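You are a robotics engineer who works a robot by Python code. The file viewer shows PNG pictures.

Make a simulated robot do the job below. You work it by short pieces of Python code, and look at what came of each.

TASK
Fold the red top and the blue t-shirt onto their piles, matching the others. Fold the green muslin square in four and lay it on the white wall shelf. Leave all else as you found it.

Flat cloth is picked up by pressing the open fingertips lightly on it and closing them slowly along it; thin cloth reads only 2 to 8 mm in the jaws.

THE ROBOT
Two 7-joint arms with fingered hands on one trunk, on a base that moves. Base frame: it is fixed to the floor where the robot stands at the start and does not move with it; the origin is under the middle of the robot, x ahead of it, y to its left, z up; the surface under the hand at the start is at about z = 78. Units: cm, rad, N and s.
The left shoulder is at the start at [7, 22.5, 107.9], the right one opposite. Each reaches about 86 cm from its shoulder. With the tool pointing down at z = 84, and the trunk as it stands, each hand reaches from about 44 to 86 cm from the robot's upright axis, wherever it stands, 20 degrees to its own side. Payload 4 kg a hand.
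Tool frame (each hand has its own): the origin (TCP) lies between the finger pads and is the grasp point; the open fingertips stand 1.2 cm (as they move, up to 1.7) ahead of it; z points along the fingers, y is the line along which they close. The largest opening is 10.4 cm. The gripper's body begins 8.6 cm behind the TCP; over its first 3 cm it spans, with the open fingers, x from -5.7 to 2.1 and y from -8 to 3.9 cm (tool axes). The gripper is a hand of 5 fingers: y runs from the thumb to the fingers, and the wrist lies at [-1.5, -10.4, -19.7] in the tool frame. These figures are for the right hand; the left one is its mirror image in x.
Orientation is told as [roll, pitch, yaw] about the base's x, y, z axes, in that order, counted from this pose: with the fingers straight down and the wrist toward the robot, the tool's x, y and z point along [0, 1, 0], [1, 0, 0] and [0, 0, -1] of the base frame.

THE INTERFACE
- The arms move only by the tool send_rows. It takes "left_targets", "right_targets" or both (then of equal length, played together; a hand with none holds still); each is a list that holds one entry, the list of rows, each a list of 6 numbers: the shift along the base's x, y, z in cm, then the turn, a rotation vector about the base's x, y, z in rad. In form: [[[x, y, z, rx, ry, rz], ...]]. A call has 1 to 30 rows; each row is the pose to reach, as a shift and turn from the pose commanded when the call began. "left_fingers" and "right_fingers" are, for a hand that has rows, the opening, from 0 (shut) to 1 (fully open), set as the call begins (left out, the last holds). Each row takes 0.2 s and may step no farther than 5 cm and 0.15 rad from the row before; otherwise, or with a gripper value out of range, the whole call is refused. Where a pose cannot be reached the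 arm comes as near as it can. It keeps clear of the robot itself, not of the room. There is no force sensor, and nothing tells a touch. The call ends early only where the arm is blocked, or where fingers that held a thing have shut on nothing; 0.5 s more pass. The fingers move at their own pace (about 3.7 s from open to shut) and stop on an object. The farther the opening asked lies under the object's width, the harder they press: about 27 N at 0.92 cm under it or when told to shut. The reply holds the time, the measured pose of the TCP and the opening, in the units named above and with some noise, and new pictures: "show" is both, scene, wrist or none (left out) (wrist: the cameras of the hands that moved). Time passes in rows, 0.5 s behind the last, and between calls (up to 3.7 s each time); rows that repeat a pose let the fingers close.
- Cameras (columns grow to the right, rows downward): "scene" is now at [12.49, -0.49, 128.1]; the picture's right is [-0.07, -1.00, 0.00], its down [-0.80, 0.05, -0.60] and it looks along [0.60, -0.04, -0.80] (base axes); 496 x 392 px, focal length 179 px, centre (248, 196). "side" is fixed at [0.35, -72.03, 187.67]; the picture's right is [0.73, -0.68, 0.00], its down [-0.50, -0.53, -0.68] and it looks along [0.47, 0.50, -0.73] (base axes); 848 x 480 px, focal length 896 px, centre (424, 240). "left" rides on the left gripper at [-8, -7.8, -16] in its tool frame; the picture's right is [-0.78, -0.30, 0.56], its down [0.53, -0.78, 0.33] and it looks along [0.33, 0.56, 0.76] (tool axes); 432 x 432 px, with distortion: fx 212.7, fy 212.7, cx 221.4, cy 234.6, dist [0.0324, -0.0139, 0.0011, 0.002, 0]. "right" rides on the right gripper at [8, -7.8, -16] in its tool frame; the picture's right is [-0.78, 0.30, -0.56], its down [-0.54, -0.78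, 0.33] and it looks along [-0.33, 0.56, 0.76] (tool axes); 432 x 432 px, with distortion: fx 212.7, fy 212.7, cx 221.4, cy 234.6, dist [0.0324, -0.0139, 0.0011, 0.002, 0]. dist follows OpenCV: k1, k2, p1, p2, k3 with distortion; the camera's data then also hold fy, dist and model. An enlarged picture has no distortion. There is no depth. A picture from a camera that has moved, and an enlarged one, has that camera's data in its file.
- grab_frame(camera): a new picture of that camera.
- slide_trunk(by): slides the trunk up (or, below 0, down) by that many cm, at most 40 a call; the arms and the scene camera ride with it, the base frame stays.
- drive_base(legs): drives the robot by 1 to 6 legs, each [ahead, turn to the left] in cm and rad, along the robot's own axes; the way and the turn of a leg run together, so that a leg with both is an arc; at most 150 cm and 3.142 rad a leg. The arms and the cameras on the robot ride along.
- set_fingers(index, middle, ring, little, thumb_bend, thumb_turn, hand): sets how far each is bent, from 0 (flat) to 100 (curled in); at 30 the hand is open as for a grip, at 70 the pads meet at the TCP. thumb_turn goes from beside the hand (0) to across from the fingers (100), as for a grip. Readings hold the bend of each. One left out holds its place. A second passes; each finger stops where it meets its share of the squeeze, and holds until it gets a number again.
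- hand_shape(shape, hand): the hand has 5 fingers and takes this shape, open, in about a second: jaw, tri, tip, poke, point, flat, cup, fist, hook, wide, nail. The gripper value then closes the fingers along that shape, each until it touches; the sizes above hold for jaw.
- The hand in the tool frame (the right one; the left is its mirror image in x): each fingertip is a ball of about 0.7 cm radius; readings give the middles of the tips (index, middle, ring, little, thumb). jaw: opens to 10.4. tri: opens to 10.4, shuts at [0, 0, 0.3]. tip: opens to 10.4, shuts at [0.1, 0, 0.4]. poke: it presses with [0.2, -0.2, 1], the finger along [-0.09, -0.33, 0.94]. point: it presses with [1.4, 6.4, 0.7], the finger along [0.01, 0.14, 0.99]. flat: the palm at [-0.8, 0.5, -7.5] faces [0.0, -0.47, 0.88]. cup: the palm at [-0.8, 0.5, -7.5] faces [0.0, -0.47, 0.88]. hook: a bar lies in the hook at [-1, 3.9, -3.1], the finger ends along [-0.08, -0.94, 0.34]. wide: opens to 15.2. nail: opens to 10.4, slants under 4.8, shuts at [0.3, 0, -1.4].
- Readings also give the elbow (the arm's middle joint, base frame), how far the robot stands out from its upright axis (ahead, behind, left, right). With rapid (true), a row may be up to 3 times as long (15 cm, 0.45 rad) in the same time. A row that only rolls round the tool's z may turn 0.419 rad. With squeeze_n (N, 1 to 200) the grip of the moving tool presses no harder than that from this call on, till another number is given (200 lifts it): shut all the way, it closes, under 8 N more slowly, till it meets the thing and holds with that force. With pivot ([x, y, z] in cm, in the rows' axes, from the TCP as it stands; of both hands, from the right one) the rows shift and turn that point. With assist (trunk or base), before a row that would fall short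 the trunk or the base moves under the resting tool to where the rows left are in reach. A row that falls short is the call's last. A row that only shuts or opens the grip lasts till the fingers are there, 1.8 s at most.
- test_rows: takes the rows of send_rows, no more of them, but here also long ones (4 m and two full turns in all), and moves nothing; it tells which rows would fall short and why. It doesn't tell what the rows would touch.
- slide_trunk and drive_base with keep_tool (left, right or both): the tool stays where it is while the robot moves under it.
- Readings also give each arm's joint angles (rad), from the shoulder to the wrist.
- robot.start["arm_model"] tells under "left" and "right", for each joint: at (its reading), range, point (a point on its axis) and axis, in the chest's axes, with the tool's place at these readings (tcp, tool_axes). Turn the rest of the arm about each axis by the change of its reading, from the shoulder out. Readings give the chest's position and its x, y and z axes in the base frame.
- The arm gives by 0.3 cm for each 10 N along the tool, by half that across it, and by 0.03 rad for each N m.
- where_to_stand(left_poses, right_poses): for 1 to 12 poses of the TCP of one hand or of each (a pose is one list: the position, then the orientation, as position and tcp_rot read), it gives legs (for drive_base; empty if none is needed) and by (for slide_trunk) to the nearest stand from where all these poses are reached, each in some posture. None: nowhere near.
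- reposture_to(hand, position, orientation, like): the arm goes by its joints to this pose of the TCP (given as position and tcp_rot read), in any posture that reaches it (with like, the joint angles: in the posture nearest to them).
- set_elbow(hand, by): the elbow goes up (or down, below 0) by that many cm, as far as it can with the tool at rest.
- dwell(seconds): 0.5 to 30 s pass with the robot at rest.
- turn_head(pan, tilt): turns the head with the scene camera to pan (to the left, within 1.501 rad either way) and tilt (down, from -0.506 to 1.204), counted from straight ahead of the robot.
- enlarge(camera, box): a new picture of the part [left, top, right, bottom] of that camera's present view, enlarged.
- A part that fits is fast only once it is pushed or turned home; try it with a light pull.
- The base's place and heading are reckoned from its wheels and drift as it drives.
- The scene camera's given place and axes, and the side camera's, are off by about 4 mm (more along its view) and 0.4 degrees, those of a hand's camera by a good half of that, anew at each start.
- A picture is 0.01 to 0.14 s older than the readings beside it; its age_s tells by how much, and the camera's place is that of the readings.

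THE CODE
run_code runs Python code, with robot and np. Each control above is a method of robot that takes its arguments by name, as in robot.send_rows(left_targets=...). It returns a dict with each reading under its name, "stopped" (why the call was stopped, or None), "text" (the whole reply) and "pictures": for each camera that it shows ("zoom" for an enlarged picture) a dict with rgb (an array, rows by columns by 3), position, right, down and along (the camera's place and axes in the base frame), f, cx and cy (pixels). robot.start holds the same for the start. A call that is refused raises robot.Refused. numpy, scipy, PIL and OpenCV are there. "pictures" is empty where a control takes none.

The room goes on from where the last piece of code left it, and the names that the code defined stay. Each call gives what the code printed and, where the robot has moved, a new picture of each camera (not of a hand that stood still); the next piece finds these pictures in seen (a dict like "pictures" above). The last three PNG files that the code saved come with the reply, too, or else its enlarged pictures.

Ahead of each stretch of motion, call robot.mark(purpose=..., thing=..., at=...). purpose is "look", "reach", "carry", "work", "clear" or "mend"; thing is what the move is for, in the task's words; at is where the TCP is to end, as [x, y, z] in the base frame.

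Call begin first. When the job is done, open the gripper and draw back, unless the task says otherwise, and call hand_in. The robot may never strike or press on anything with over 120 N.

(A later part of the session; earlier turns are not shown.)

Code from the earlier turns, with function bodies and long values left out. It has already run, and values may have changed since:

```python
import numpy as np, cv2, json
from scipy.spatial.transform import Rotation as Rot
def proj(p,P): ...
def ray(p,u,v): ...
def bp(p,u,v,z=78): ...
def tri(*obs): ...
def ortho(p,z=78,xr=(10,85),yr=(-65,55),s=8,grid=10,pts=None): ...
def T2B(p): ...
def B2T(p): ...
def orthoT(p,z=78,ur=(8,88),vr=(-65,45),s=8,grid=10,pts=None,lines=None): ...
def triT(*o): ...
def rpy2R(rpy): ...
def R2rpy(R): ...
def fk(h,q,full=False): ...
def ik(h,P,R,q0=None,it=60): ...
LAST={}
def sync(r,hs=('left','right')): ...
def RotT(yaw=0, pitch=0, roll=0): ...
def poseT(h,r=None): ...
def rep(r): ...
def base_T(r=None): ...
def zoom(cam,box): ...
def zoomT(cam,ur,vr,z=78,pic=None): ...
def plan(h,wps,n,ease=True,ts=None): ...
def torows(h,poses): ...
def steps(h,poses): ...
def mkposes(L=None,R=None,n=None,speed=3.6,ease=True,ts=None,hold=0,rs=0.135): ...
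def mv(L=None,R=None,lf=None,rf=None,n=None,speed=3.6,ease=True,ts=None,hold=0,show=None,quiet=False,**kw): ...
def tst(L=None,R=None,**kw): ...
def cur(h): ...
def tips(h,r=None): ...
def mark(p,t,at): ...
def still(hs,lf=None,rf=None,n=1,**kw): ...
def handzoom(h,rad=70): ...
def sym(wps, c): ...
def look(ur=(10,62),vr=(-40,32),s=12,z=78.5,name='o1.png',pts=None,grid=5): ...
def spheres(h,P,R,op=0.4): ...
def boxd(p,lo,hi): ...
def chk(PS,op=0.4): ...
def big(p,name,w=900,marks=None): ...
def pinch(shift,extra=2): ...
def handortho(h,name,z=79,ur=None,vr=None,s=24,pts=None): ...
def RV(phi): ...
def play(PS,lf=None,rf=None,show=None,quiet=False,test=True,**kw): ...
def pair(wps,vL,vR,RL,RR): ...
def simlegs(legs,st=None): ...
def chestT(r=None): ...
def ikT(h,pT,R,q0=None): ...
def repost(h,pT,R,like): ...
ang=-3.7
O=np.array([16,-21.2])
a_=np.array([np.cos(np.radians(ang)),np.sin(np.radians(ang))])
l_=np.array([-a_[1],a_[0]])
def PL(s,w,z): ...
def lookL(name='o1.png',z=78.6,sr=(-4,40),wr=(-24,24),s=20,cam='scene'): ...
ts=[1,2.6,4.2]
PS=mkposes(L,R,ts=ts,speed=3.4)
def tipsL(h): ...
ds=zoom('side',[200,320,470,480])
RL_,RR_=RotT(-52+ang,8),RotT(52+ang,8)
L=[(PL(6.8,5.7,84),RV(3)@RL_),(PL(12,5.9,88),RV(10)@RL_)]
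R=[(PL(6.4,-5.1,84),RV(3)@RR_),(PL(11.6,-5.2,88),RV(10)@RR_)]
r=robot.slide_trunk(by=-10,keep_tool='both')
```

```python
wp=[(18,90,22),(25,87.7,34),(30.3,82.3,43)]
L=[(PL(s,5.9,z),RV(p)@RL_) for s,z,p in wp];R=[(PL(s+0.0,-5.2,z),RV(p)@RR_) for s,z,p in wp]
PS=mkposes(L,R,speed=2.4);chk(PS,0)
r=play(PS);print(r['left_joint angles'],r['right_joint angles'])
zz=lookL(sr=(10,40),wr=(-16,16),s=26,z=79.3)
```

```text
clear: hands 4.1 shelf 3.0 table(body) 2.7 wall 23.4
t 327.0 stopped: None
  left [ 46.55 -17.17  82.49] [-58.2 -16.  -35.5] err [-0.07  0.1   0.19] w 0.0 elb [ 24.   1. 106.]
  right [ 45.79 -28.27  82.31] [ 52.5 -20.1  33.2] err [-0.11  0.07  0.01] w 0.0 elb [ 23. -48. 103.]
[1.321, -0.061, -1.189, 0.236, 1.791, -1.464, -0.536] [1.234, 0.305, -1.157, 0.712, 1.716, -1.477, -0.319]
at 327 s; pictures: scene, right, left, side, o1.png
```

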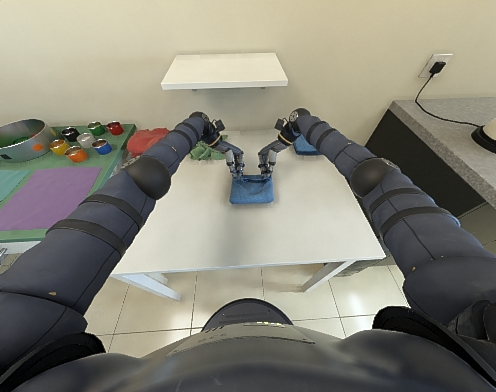

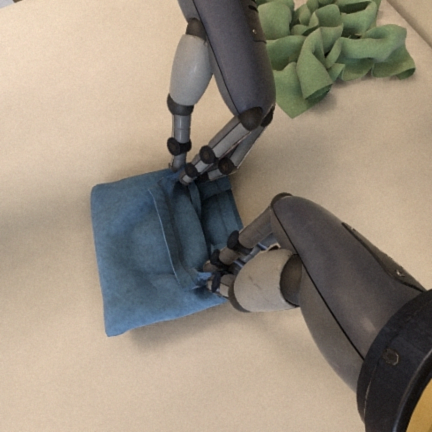

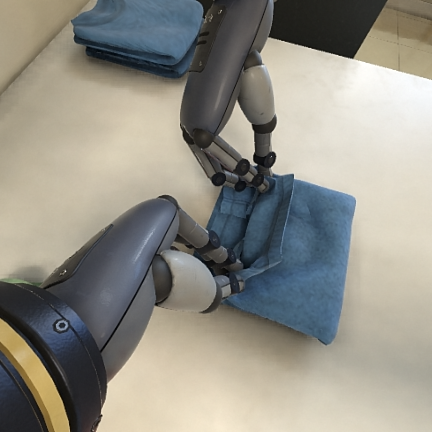

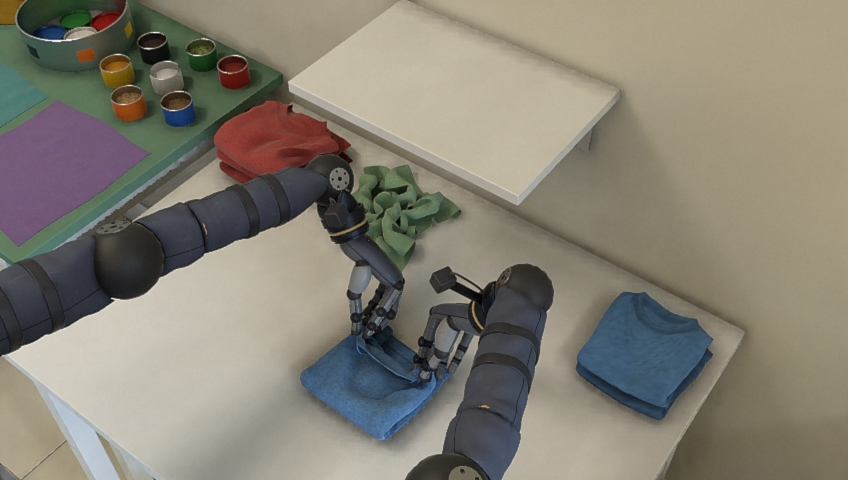

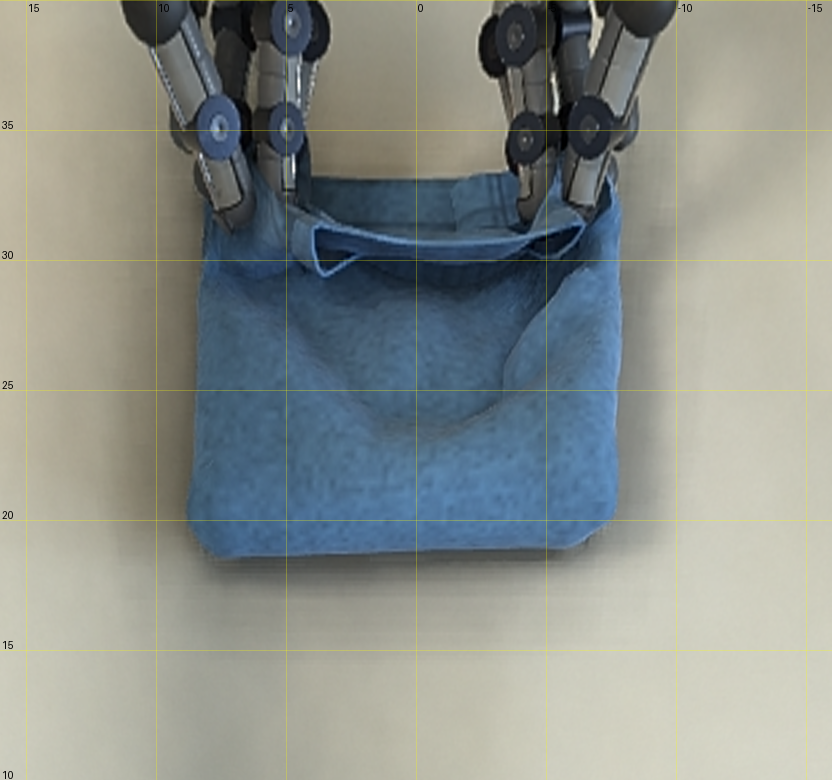

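```python
mark('clear','blue t-shirt',PL(32,-13,86))
r=mv([(PL(30.3,6.0,81.9),)],[(PL(30.3,-5.2,81.8),)],lf=0.24,rf=0.24,n=6,quiet=True)
L=[(PL(31.5,7.2,83),RV(33)@RL_),(PL(33,10.5,85),RV(14)@RotT(-52+ang,12)),(PL(31.5,13,86),RotT(-55+ang,20))]
R=[(PL(31.5,-6.4,83),RV(33)@RR_),(PL(33,-9.7,85),RV(14)@RotT(52+ang,12)),(PL(31.5,-12.3,86),RotT(55+ang,20))]
PS=mkposes(L,R,speed=2.4);chk(PS,0.3)
r=play(PS,0.36,0.36)
zz=lookL(sr=(10,40),wr=(-16,16),s=26,z=79.3)
ds=zoom('side',[280,300,480,460]);big(ds,'o2.png',1000)
```

```text
clear: hands 3.6 shelf 3.3 table(body) 2.5 wall 23.9
t 332.2 stopped: None
  left [ 48.19 -10.19  86.21] [-58.9  19.9   0.3] err [-0.08  0.07  0.21] w 3.5 elb [ 17.  24. 101.]
  right [ 46.54 -35.5   86.13] [51.6 19.8 -0.2] err [-0.1   0.01  0.13] w 3.75 elb [ 10. -65. 100.]
at 332 s; pictures: scene, right, left, side, o1.png, o2.png
```

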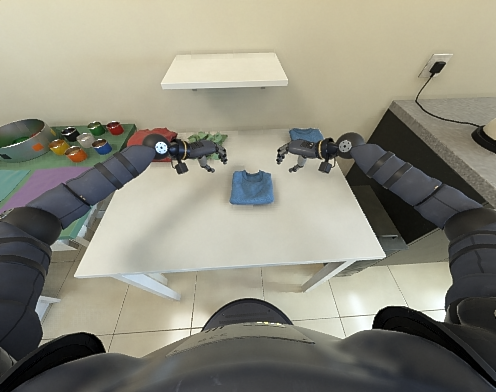

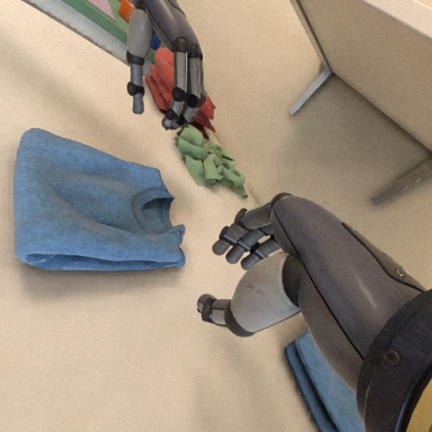

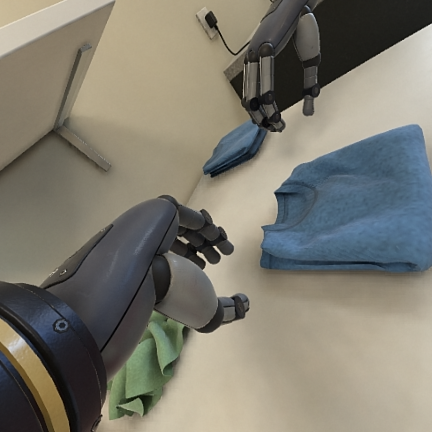

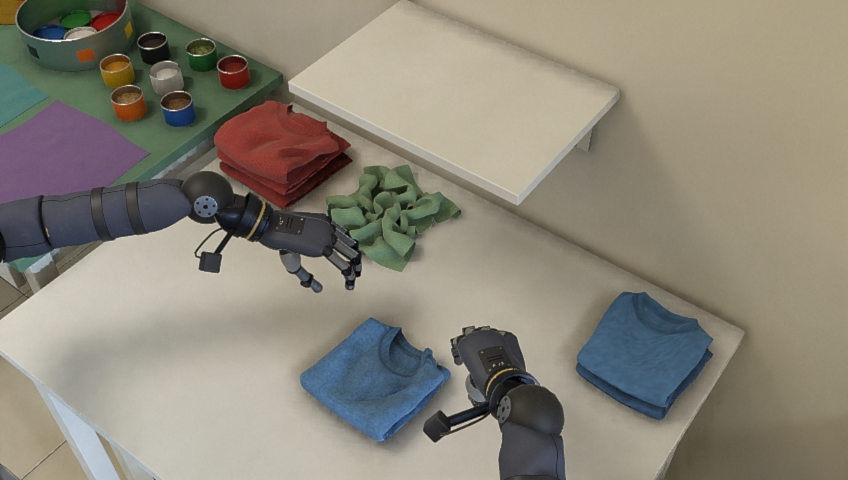

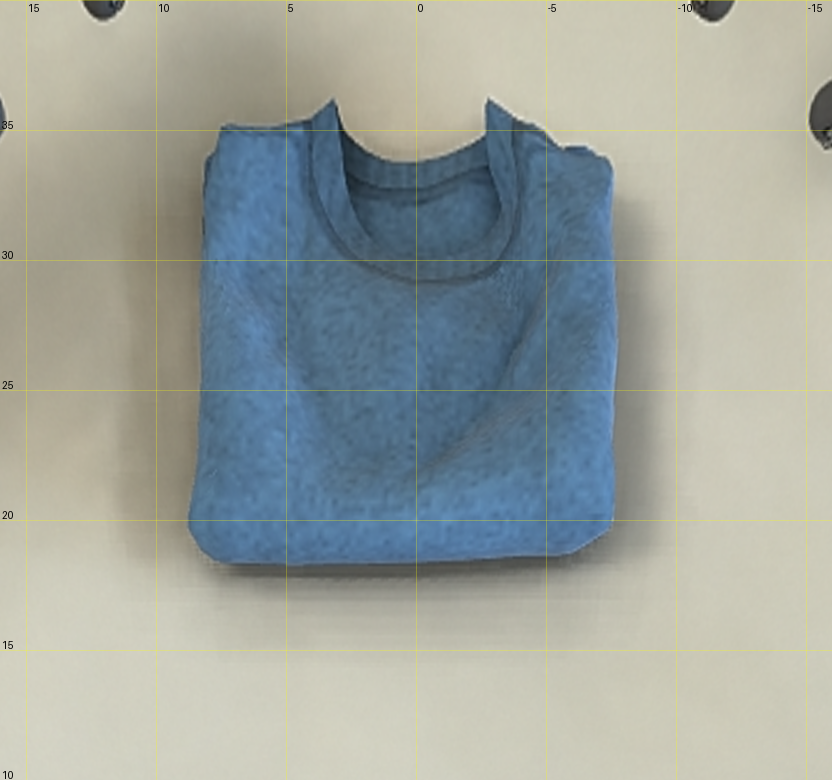

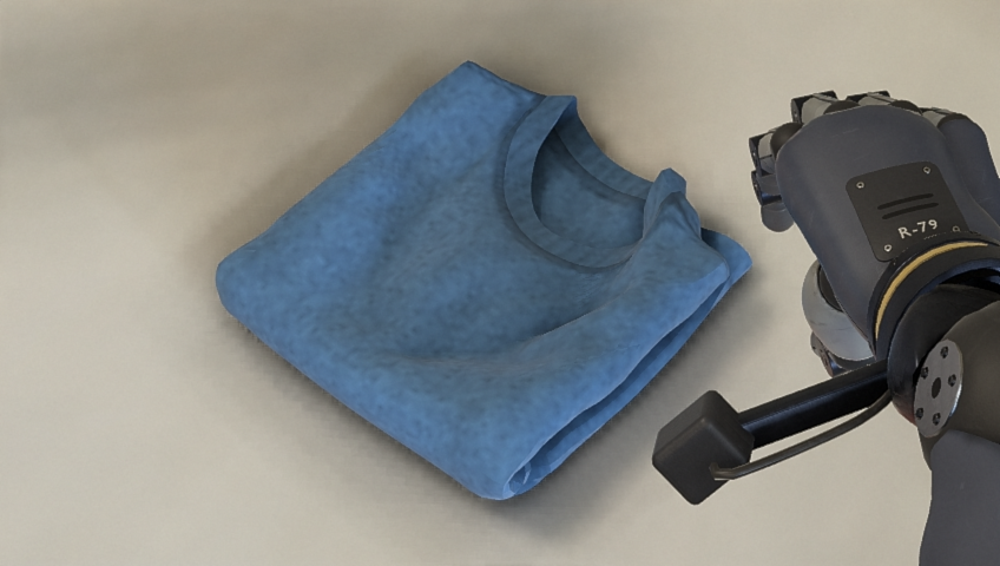

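```python
import inspect
print(cur('left'), cur('right'))
print(base_T())
```

```text
[ 48.27326198 -10.25986467  86.        ] [ 46.64059458 -35.50712981  86.        ]
(array([-14.78, -17.99]), np.float64(-0.26), 112.87)
at 332 s; pictures: none, as the robot has not moved
```

```python
lookL('o1.png',z=80,sr=(10,42),wr=(-18,18),s=22)
big(robot.grab_frame(camera='side')['pictures']['side'],'o2.png',1400)
big(robot.grab_frame(camera='scene')['pictures']['scene'],'o3.png',1100)
```

```text
at 332 s; pictures: o1.png, o2.png, o3.png
```

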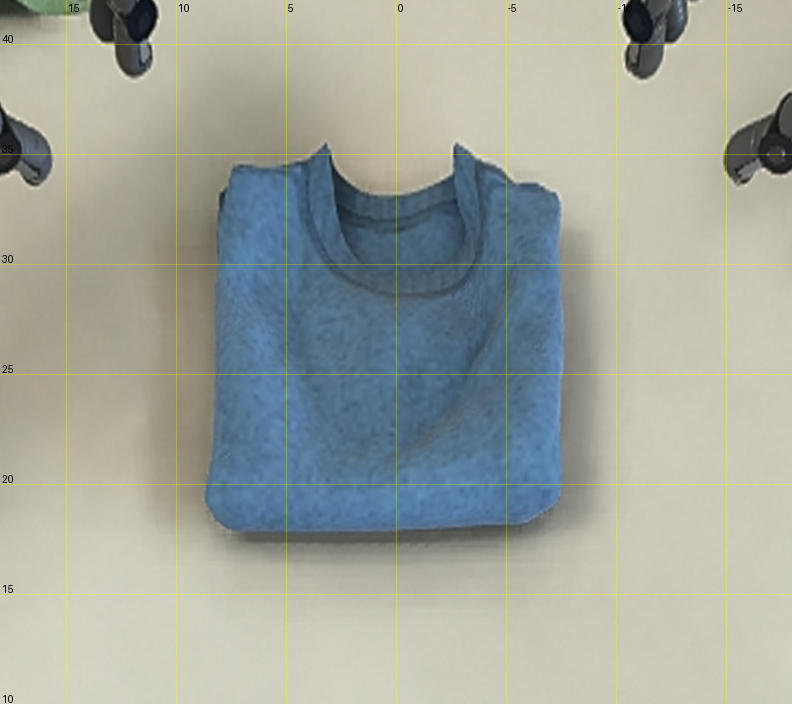

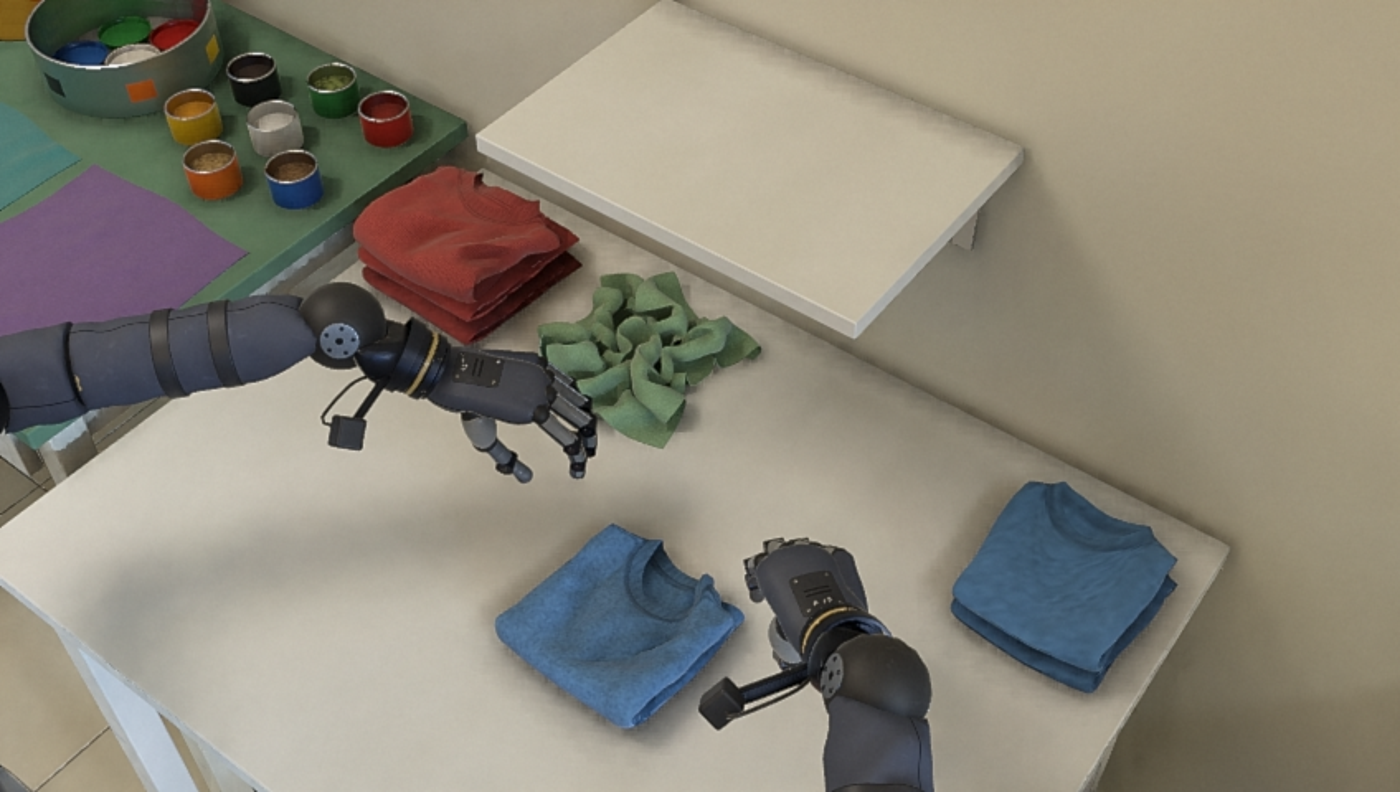

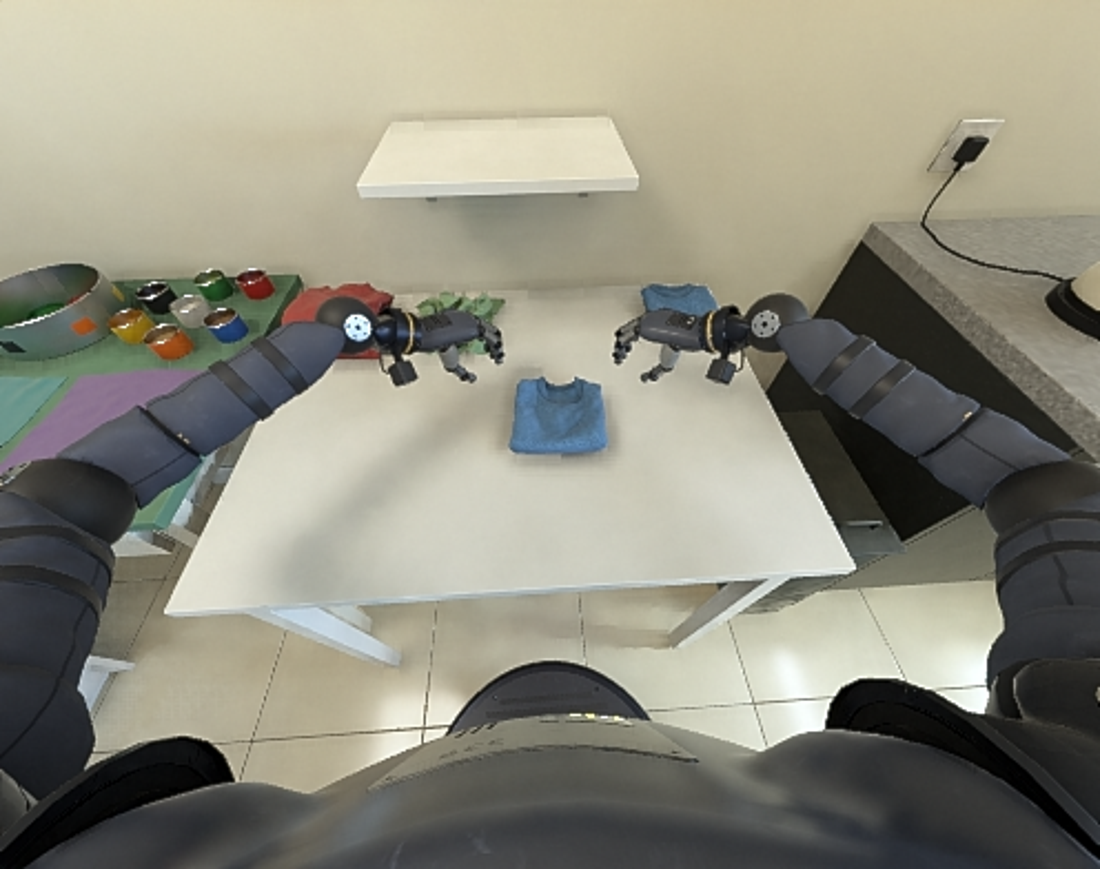

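```python
for h,n in (('left','o1.png'),('right','o2.png')):
    p=robot.grab_frame(camera=h)['pictures'][h]
    c=proj(p,T2B([PL(s,w,z) for s in (17,36) for w in (-9,10) for z in (78,82)]))
    b=[max(0,c[:,0].min()),max(0,c[:,1].min()),min(432,c[:,0].max()),min(432,c[:,1].max())]
    z=zoom(h,b)
    w=8 if h=='left' else -7.2
    big(z,n,1000,marks=[PL(s,w,78.2) for s in (20,24,28,32)])
z=zoom('side',[290,300,470,450]);big(z,'o3.png',1000,marks=[np.array(PL(s,-7.2,78.2))+[0,0.7,0] for s in (20,24,28,32)])
```

```text
at 332 s; pictures: o1.png, o2.png, o3.png
```

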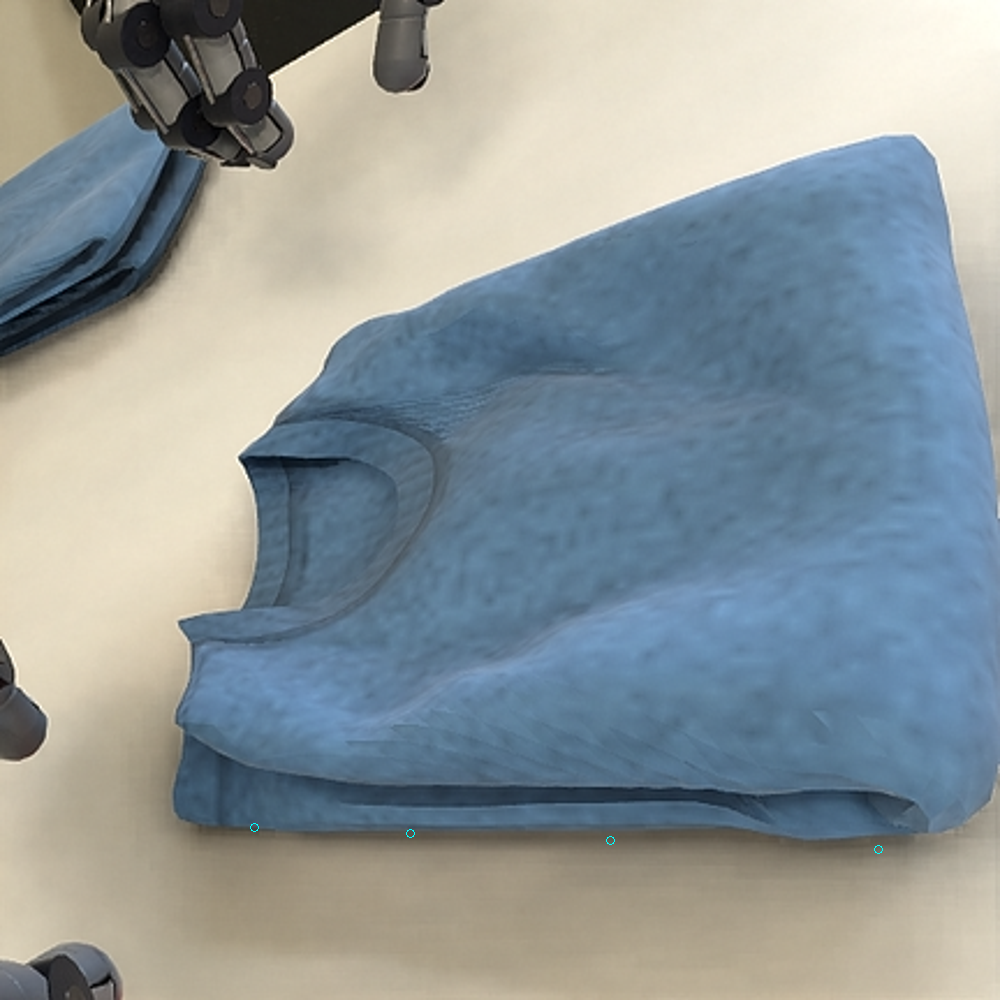

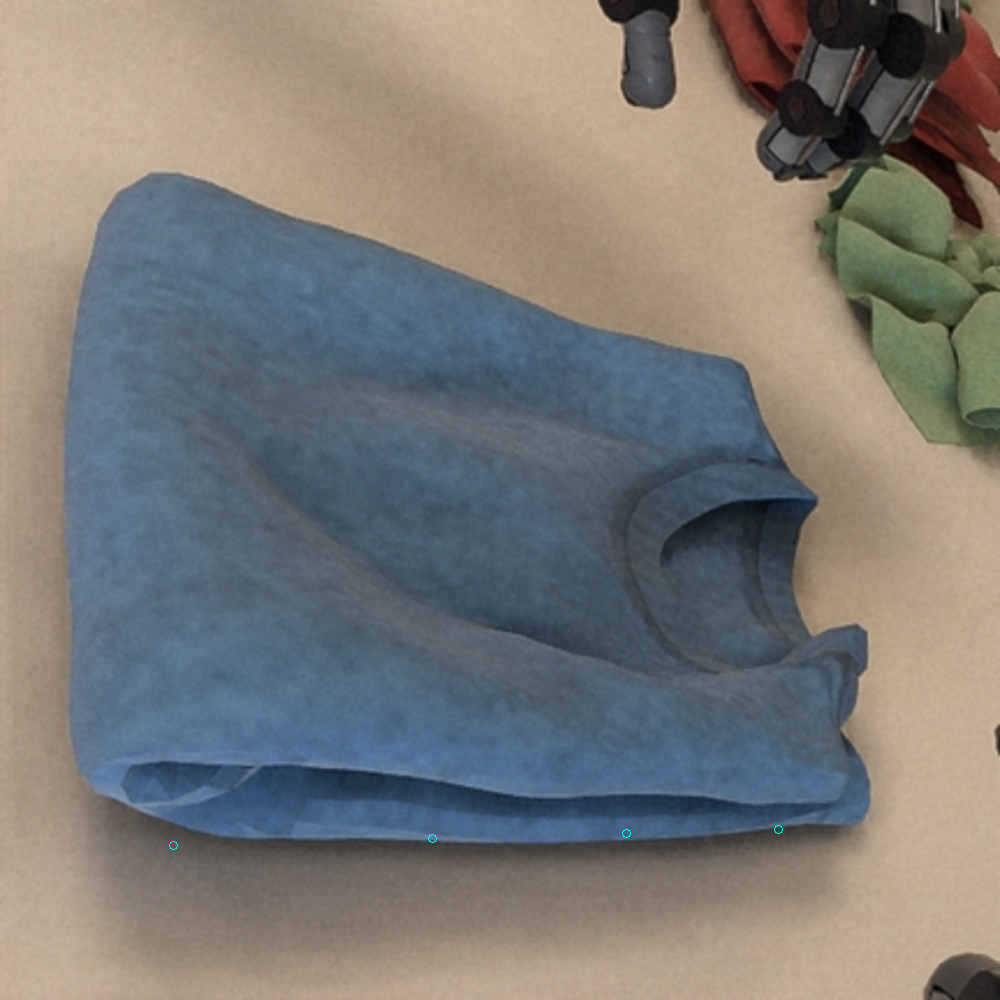

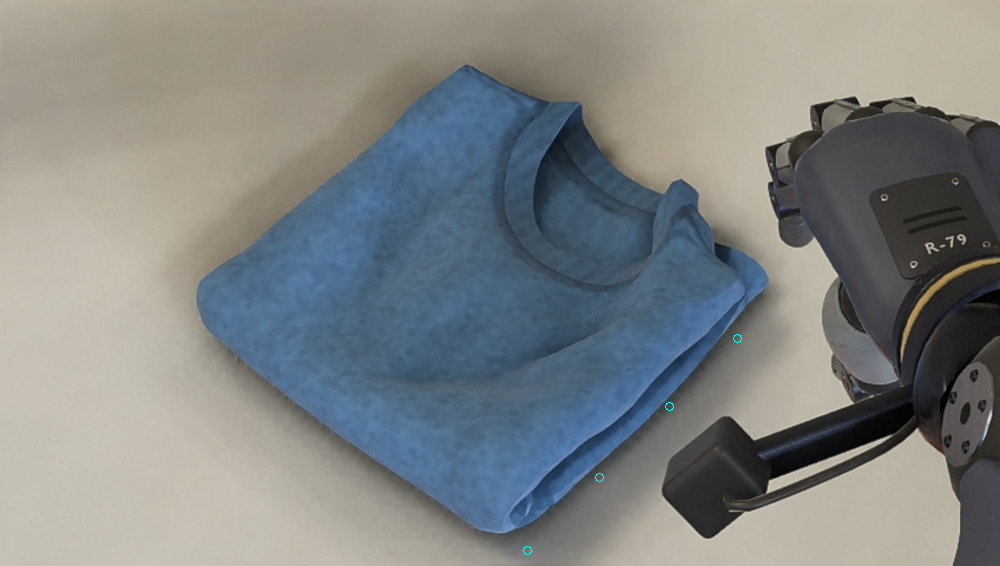

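```python
RL=RotT(-65.7,20);RR_=RotT(58.3,20)
L=[(PL(28.0,7.6,83),RL),(PL(27.8,6.55,80.0),RL)];R=[(PL(28.0,-6.8,83),RR_),(PL(27.8,-5.75,80.0),RR_)]
PS=mkposes(L,R,speed=2.5);chk(PS,0.46);tst(L,R,speed=2.5)
for lg in ([[14,-0.4]],[[18,-0.45]],[[10,-0.7],[10,0.4]],[[0,-0.8],[16,0],[0,0.5]]):
    print(lg,simlegs(lg))
```

```text
clear: hands 4.3 shelf 12.7 table(body) 2.4 wall 29.8
6 rows: every row is in reach
[[14, -0.4]] (np.float64(-1.2), np.float64(-20.8), np.float64(-23.2))
[[18, -0.45]] (np.float64(2.6), np.float64(-22.1), np.float64(-26.0))
[[10, -0.7], [10, 0.4]] (np.float64(3.1), np.float64(-26.2), np.float64(-17.4))
[[0, -0.8], [16, 0], [0, 0.5]] (np.float64(-3.7), np.float64(-29.5), np.float64(-17.4))
at 332 s; pictures: scene, side
```

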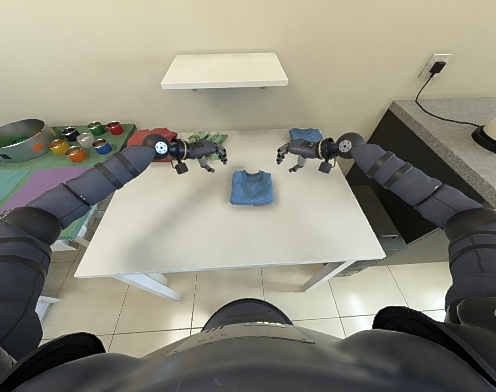

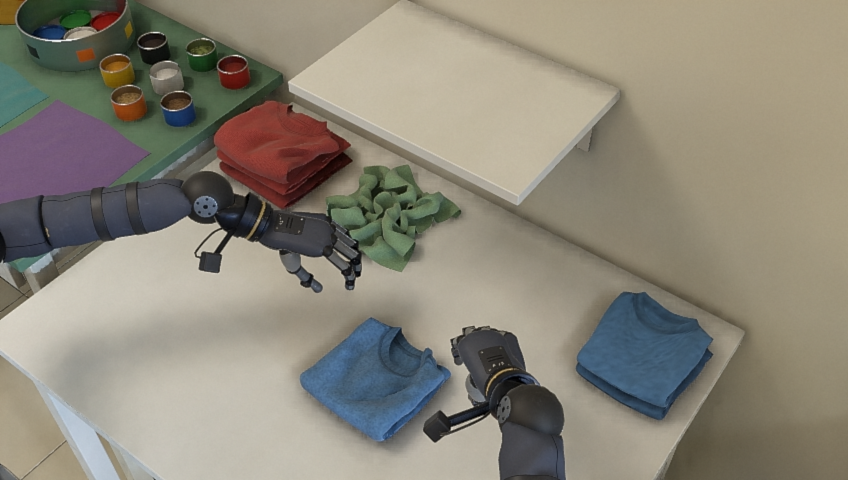

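```python
p0=robot.start['pictures']['scene'];p1=robot.grab_frame(camera='scene')['pictures']['scene']
print(B2T(p0['position']),B2T(p1['position']))
big(p0,'o1.png',1488);big(p1,'o2.png',1488)
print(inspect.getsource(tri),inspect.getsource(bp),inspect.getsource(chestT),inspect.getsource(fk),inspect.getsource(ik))
```

```text
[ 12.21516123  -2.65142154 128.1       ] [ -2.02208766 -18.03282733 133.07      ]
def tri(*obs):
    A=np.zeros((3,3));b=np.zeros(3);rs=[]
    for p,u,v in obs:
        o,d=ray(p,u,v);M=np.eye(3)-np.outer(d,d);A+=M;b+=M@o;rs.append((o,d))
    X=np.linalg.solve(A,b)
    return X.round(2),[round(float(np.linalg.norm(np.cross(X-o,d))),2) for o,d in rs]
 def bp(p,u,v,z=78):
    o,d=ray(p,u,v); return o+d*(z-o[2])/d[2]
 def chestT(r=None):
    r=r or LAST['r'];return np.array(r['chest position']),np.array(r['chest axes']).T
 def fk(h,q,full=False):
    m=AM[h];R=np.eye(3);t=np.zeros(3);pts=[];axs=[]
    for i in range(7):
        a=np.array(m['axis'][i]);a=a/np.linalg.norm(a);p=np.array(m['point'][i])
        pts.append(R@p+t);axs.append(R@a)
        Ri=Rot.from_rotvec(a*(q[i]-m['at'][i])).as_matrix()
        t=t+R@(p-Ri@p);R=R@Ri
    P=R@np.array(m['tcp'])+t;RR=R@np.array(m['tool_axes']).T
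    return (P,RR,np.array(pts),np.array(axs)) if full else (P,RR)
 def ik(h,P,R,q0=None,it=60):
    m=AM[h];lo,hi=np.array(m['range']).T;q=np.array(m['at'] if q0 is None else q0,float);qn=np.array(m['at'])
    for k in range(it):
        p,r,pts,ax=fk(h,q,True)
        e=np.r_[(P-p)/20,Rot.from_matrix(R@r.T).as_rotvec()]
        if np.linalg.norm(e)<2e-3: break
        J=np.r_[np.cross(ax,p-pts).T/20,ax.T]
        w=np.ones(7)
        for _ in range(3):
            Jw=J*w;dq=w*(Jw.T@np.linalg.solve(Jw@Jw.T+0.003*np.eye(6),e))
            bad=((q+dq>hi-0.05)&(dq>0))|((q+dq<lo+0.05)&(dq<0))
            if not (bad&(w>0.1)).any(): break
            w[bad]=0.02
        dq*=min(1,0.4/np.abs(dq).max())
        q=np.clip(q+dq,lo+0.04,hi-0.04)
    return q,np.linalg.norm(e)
at 332 s; pictures: o1.png, o2.png
```

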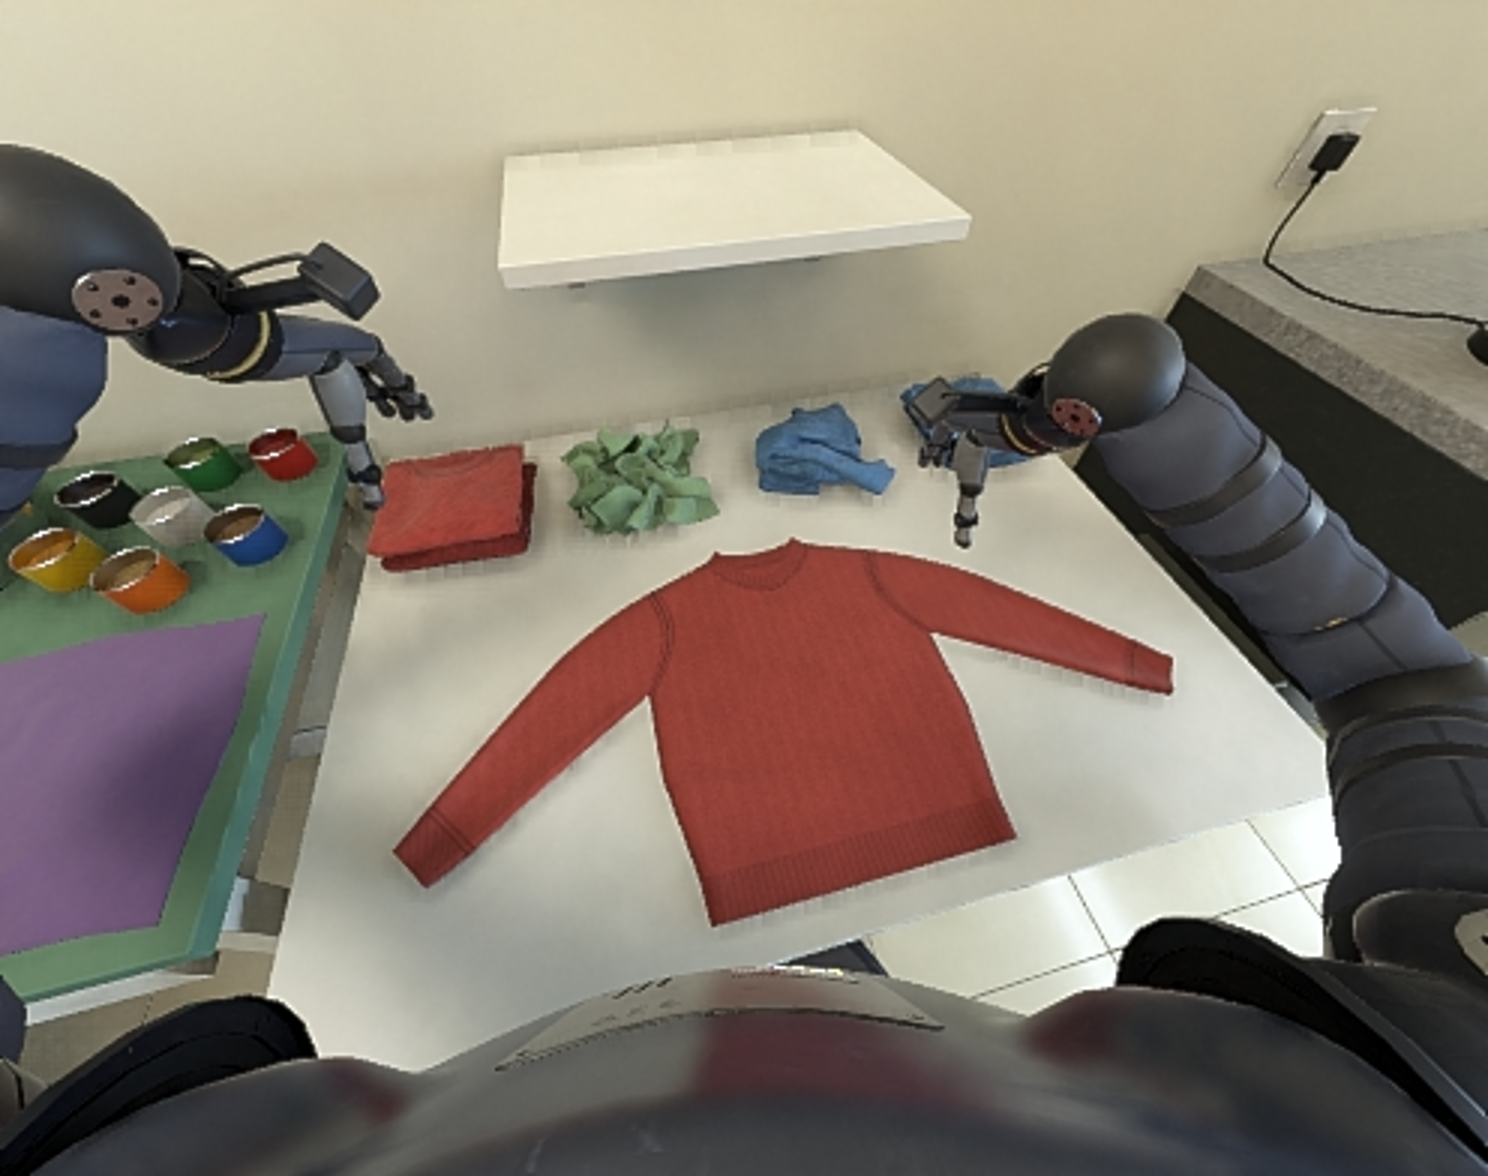

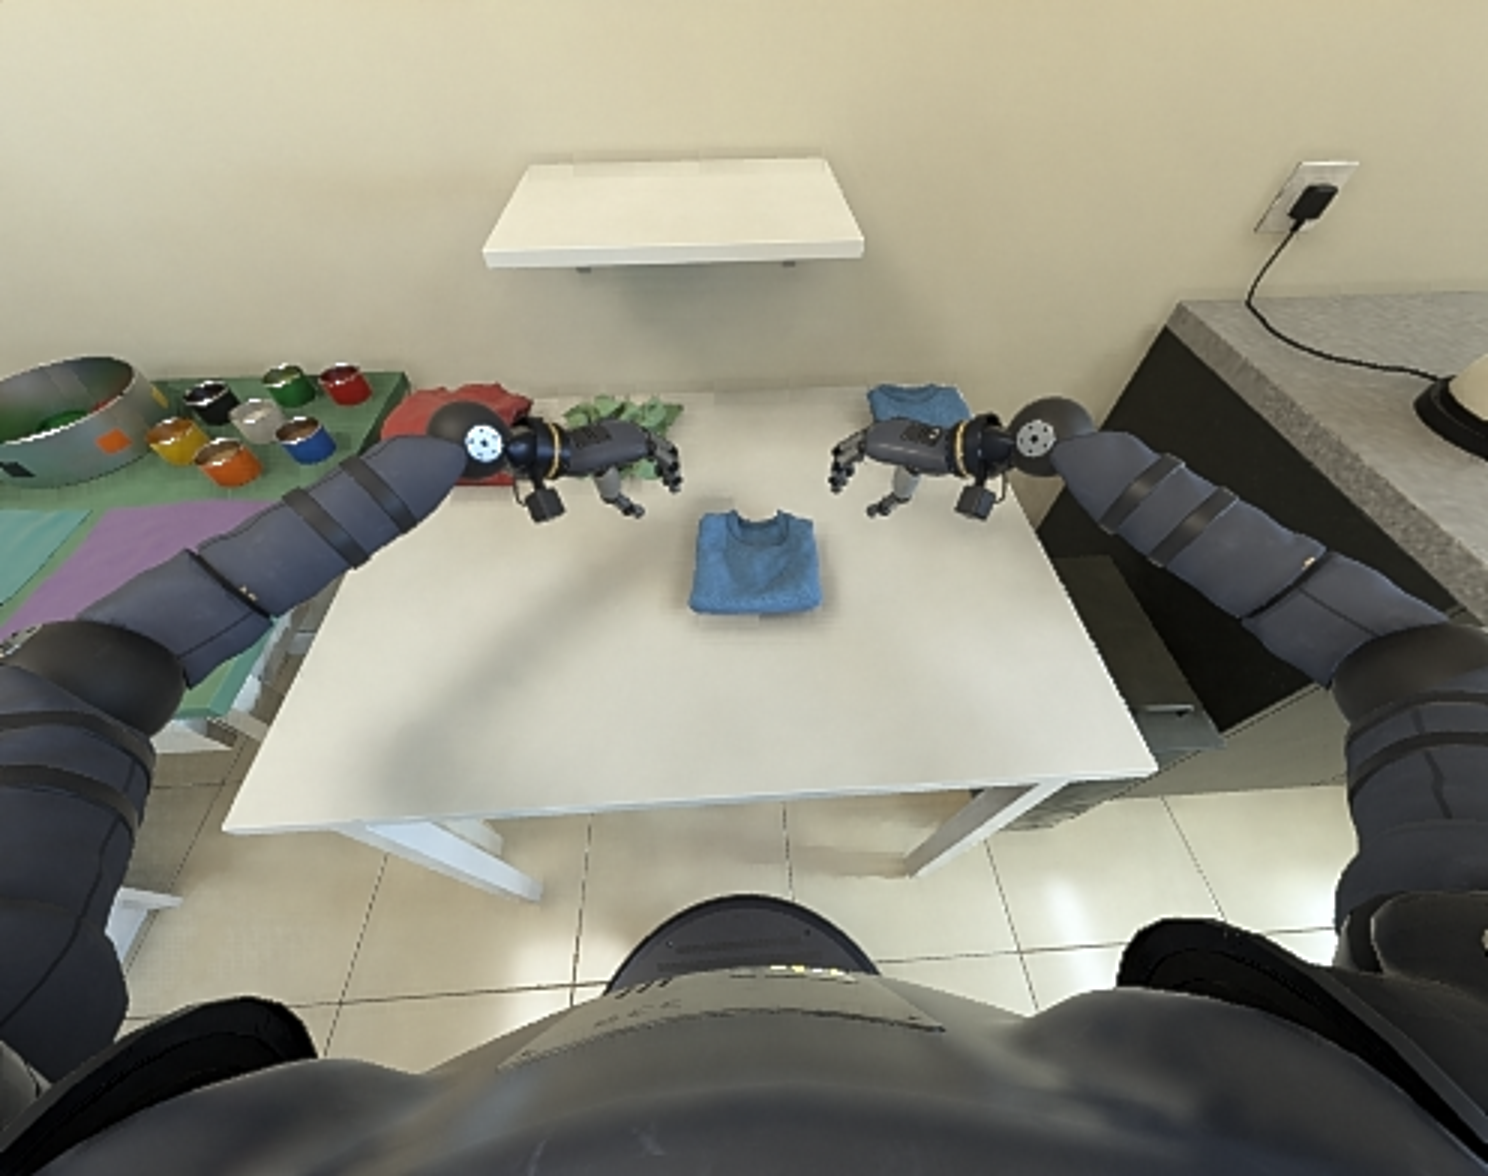

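```python
print(triT((p0,1198/3,266/3),(p1,1180/3,302/3)))
for z in (88,90,92):
    print(z,B2T(bp(p1,1180/3,302/3,z)).round(1),B2T(bp(p1,1488/3,565/3,z)).round(1))
r=LAST['r'];c0,Rc=chestT();print(B2T(c0),Rc.round(2))
def simik(h,pT,R,st,z=None,q0=None):
    (u0,v0),hd0,z0=base_T();u,v,hd=st
    Rz=Rot.from_euler('z',hd-hd0,degrees=True).as_matrix()
    c0,Rc=chestT();c=T2B([u,v,0])+Rz@(c0-T2B([u0,v0,0]));Rn=Rz@Rc
    if z: c[2]=z
    q,e=ik(h,Rn.T@(T2B(pT)-c),Rn.T@R,q0 if q0 is not None else LAST['r'][h+'_joint angles'],it=200)
    pts=B2T(c+fk(h,q,True)[2]@Rn.T)
    return q.round(2),round(e,3),'elb',pts[3].round(0),'wr',pts[5].round(0),'reach',np.linalg.norm(pts[5]-pts[1]).round(1)
for st in (simlegs([[14,-0.4]]),simlegs([[15,-0.3]]),simlegs([[8,-0.6],[8,0.25]])):
    print(st)
    for h,v,y in (('left',-50.8+5.1,-58),('right',-50.8-5.1,58)):
        for u,z,ph in ((62,96,-32),(71,85,-20)):
            print(h,simik(h,[u,v,z],RV(ph)@RotT(y,20),st))
```

```text
(array([ 87.72, -99.01,  88.85]), [0.07, 0.07])
88 [  89.3 -100.4   88. ] [  29.6 -100.9   88. ]
90 [ 85.2 -96.8  90. ] [ 28.2 -97.3  90. ]
92 [ 81.2 -93.1  92. ] [ 26.8 -93.6  92. ]
[-14.49762498 -17.54912447 112.87      ] [[ 0.98 -0.18  0.  ]
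 [ 0.18  0.98  0.  ]
 [-0.    0.    1.  ]]
(np.float64(-1.2), np.float64(-20.8), np.float64(-23.2))
left (array([ 0.99,  0.44, -1.06,  1.73,  0.13, -0.83,  0.45]), np.float64(0.001), 'elb', array([43., -1., 97.]), 'wr', array([ 48., -31., 105.]), 'reach', np.float64(44.5))
left (array([ 1.01,  0.35, -1.09,  1.19,  0.48, -0.45,  0.24]), np.float64(0.0), 'elb', array([43., -4., 97.]), 'wr', array([ 59., -31.,  97.]), 'reach', np.float64(55.2))
right (array([ 1.08,  0.44, -0.76,  1.01,  2.03, -1.  , -1.65]), np.float64(0.0), 'elb', array([ 17., -66., 100.]), 'wr', array([ 48., -71., 105.]), 'reach', np.float64(58.0))
right (array([ 1.32,  0.07, -1.51,  0.16,  2.77, -0.99, -2.01]), np.float64(0.185), 'elb', array([ 26., -57., 105.]), 'wr', array([ 54., -68.,  97.]), 'reach', np.float64(64.1))
(np.float64(-0.0), np.float64(-20.3), np.float64(-17.4))
left (array([ 1.02,  0.29, -1.11,  1.65,  0.12, -0.82,  0.42]), np.float64(0.001), 'elb', array([43., -1., 97.]), 'wr', array([ 48., -31., 105.]), 'reach', np.float64(46.3))
left (array([ 1.05,  0.2 , -1.15,  1.09,  0.5 , -0.43,  0.2 ]), np.float64(0.001), 'elb', array([43., -4., 97.]), 'wr', array([ 59., -31.,  97.]), 'reach', np.float64(56.8))
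right (array([ 0.98,  0.65, -0.71,  1.2 ,  2.06, -0.95, -1.59]), np.float64(0.001), 'elb', array([ 17., -68.,  99.]), 'wr', array([ 48., -71., 105.]), 'reach', np.float64(55.1))
right (array([ 1.26,  0.19, -0.85,  0.17,  2.13, -1.13, -1.97]), np.float64(0.08), 'elb', array([ 29., -57., 104.]), 'wr', array([ 57., -69.,  97.]), 'reach', np.float64(64.1))
(np.float64(-0.2), np.float64(-24.0), np.float64(-20.3))
left (array([ 0.97,  0.46, -1.07,  1.8 ,  0.15, -0.83,  0.43]), np.float64(0.001), 'elb', array([43., -1., 97.]), 'wr', array([ 48., -31., 105.]), 'reach', np.float64(43.0))
left (array([ 0.99,  0.38, -1.1 ,  1.27,  0.5 , -0.46,  0.21]), np.float64(0.0), 'elb', array([43., -4., 96.]), 'wr', array([ 59., -31.,  97.]), 'reach', np.float64(54.0))
right (array([ 1.  ,  0.55, -0.77,  1.23,  1.99, -0.89, -1.52]), np.float64(0.0), 'elb', array([ 17., -71.,  99.]), 'wr', array([ 48., -71., 105.]), 'reach', np.float64(54.6))
right (array([ 1.27,  0.08, -0.86,  0.16,  2.1 , -1.08, -1.95]), np.float64(0.074), 'elb', array([ 29., -59., 104.]), 'wr', array([ 57., -70.,  97.]), 'reach', np.float64(64.1))
at 332 s; pictures: none, as the robot has not moved
```

```python
print(LAST['r']['text'][:1500])
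for lg in ([[15,0]],[[15,-0.1]],[[8,-0.6],[8,0.5]],[[8.5,-0.8],[8.5,0.65]]):
    st=simlegs(lg);print(lg,st)
    for h,v,y in (('left',-50.8+5.1,-54),('right',-50.8-5.1,54)):
        for u,z,ph in ((70.5,85,-20),):
            print(h,simik(h,[u,v,z],RV(ph)@RotT(y,20),st))
```

```text
time: 332.2
left_position: [49.23, -1.67, 86.21]
left_tcp_rot: [0.005, -0.347, -0.853]
left_grip_width: 3.5
left_shape: jaw
left_bend: [56.0, 56.0, 56.0, 56.0, 57.0, 100.0]
left_fingertips: [[-0.51, 2.64, 0.39], [1.15, 2.65, 0.36], [2.81, 2.57, 0.01], [4.31, 2.78, -1.18], [0.02, -2.71, 0.32]]
left_joint angles: [1.086, 0.674, -1.187, 1.491, 1.585, -0.665, -0.48]
left_elbow: [12.1, 26.7, 101.0]
right_position: [52.0, -26.88, 86.13]
right_tcp_rot: [-0.003, -0.346, 1.075]
right_grip_width: 3.75
right_shape: jaw
right_bend: [56.0, 56.0, 55.0, 56.0, 56.0, 100.0]
right_fingertips: [[0.56, 2.6, 0.42], [-1.05, 2.59, 0.42], [-2.74, 2.67, 0.13], [-4.26, 2.83, -1.18], [0.0, -2.72, 0.27]]
right_joint angles: [0.911, 0.901, -0.986, 1.609, 1.597, -0.696, -0.506]
right_elbow: [21.5, -62.0, 100.4]
left joints allow a turn about the tool's z of: [2.269, -0.175]
right joints allow a turn about the tool's z of: [3.142, -2.618]
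trunk travel left (down, up): [-62.4, 31.6]
robot x, y, heading: [-11.43, -20.28, 0.17]
stands out: [69.0, 27.0, 49.0, 55.0]
chest position: [-11.23, -19.8, 112.87]
chest axes: [[0.9844, 0.176, -0.0005], [-0.176, 0.9844, 0.0], [0.0005, 0.0001, 1.0]]
head pan, tilt: [-0.068, 0.925]
[[15, 0]] (np.float64(0.2), np.float64(-18.1), np.float64(-0.3))
left (array([ 1.24, -0.36, -1.57,  0.49,  0.82, -0.14,  0.22]), np.float64(0.047), 'elb', array([ 36.,  -9., 103.]), 'wr', array([ 57., -31.,  96.]), 'reach', np.float64(63.1))
right (array([ 0.89,  0.79, -0.64,  0.79,  2.16, -1.02, -1.71]), np.float64(0.0), 'elb', array([ 27., -63.,  99.]), 'wr', array([ 57., -70.,  96.]), 'reach', np.float64(60.6))
[[15, -0.1]] (np.float64(0.2), np.float64(-18.8), np.float64(-6.0))
left (array([ 1.12, -0.18, -1.23,  0.72,  0.53, -0.31,  0.17]), np.float64(0.001), 'elb', array([ 38.,  -7., 100.]), 'wr', array([ 57., -31.,  96.]), 'reach', np.float64(61.3))
right (array([ 1.01,  0.61, -0.69,  0.67,  2.09, -1.05, -1.74]), np.float64(0.0), 'elb', array([ 28., -62.,  99.]), 'wr', array([ 57., -70.,  96.]), 'reach', np.float64(61.8))
[[8, -0.6], [8, 0.5]] (np.float64(0.2), np.float64(-23.1), np.float64(-6.0))
left (array([ 1.08, -0.03, -1.2 ,  0.93,  0.51, -0.37,  0.17]), np.float64(0.0), 'elb', array([39., -7., 98.]), 'wr', array([ 57., -31.,  96.]), 'reach', np.float64(59.0))
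right (array([ 0.95,  0.62, -0.72,  0.85,  2.05, -0.93, -1.62]), np.float64(0.0), 'elb', array([ 27., -66.,  98.]), 'wr', array([ 57., -70.,  96.]), 'reach', np.float64(59.9))
[[8.5, -0.8], [8.5, 0.65]] (np.float64(0.2), np.float64(-25.1), np.float64(-8.9))
left (array([ 1.03,  0.11, -1.15,  1.09,  0.47, -0.42,  0.2 ]), np.float64(0.001), 'elb', array([39., -6., 97.]), 'wr', array([ 57., -31.,  96.]), 'reach', np.float64(56.8))
right (array([ 0.98,  0.53, -0.75,  0.84,  2.01, -0.9 , -1.59]), np.float64(0.002), 'elb', array([ 26., -67.,  98.]), 'wr', array([ 57., -70.,  96.]), 'reach', np.float64(60.0))
at 332 s; pictures: none, as the robot has not moved
```

```python
mark('reach','folded blue t-shirt',PL(27.8,6.55,80.0))
L=[(PL(28.2,8.0,83.2),RL),(PL(27.8,6.6,80.0),RL)];R=[(PL(28.2,-7.2,83.2),RR_),(PL(27.8,-5.8,80.0),RR_)]
r=mv(L,R,lf=0.46,rf=0.46,speed=2.2)
def toL(P):
    P=np.array(P);d=P[...,:2]-O;return np.stack([d@a_,d@l_,P[...,2]],-1).round(2)
print(toL(tips('left')),toL(tips('right')))
big(handzoom('left',110) or robot.grab_frame(camera='left')['pictures']['left'],'o1.png',800) if False else None
big(handzoom('left',110),'o1.png',800);big(handzoom('right',110),'o2.png',800)
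```

```text
t 334.0 stopped: None
  left [ 44.   -16.37  80.32] [-65.8  19.9   0.5] err [-0.17  0.04  0.32] w 4.46 elb [17. 21. 98.]
  right [ 43.24 -28.77  80.34] [58.3 20.2 -0.1] err [-0.13  0.01  0.34] w 4.6 elb [ 11. -62.  97.]
[[28.51  3.64 80.99]
 [30.05  4.52 81.04]
 [31.52  5.36 81.37]
 [32.71  6.28 82.58]
 [26.35  9.14 78.98]] [[28.52 -2.81 81.01]
 [30.09 -3.64 81.04]
 [31.49 -4.41 81.54]
 [32.78 -5.38 82.64]
 [26.26 -8.37 78.97]]
at 334 s; pictures: scene, right, left, side, o1.png, o2.png
```

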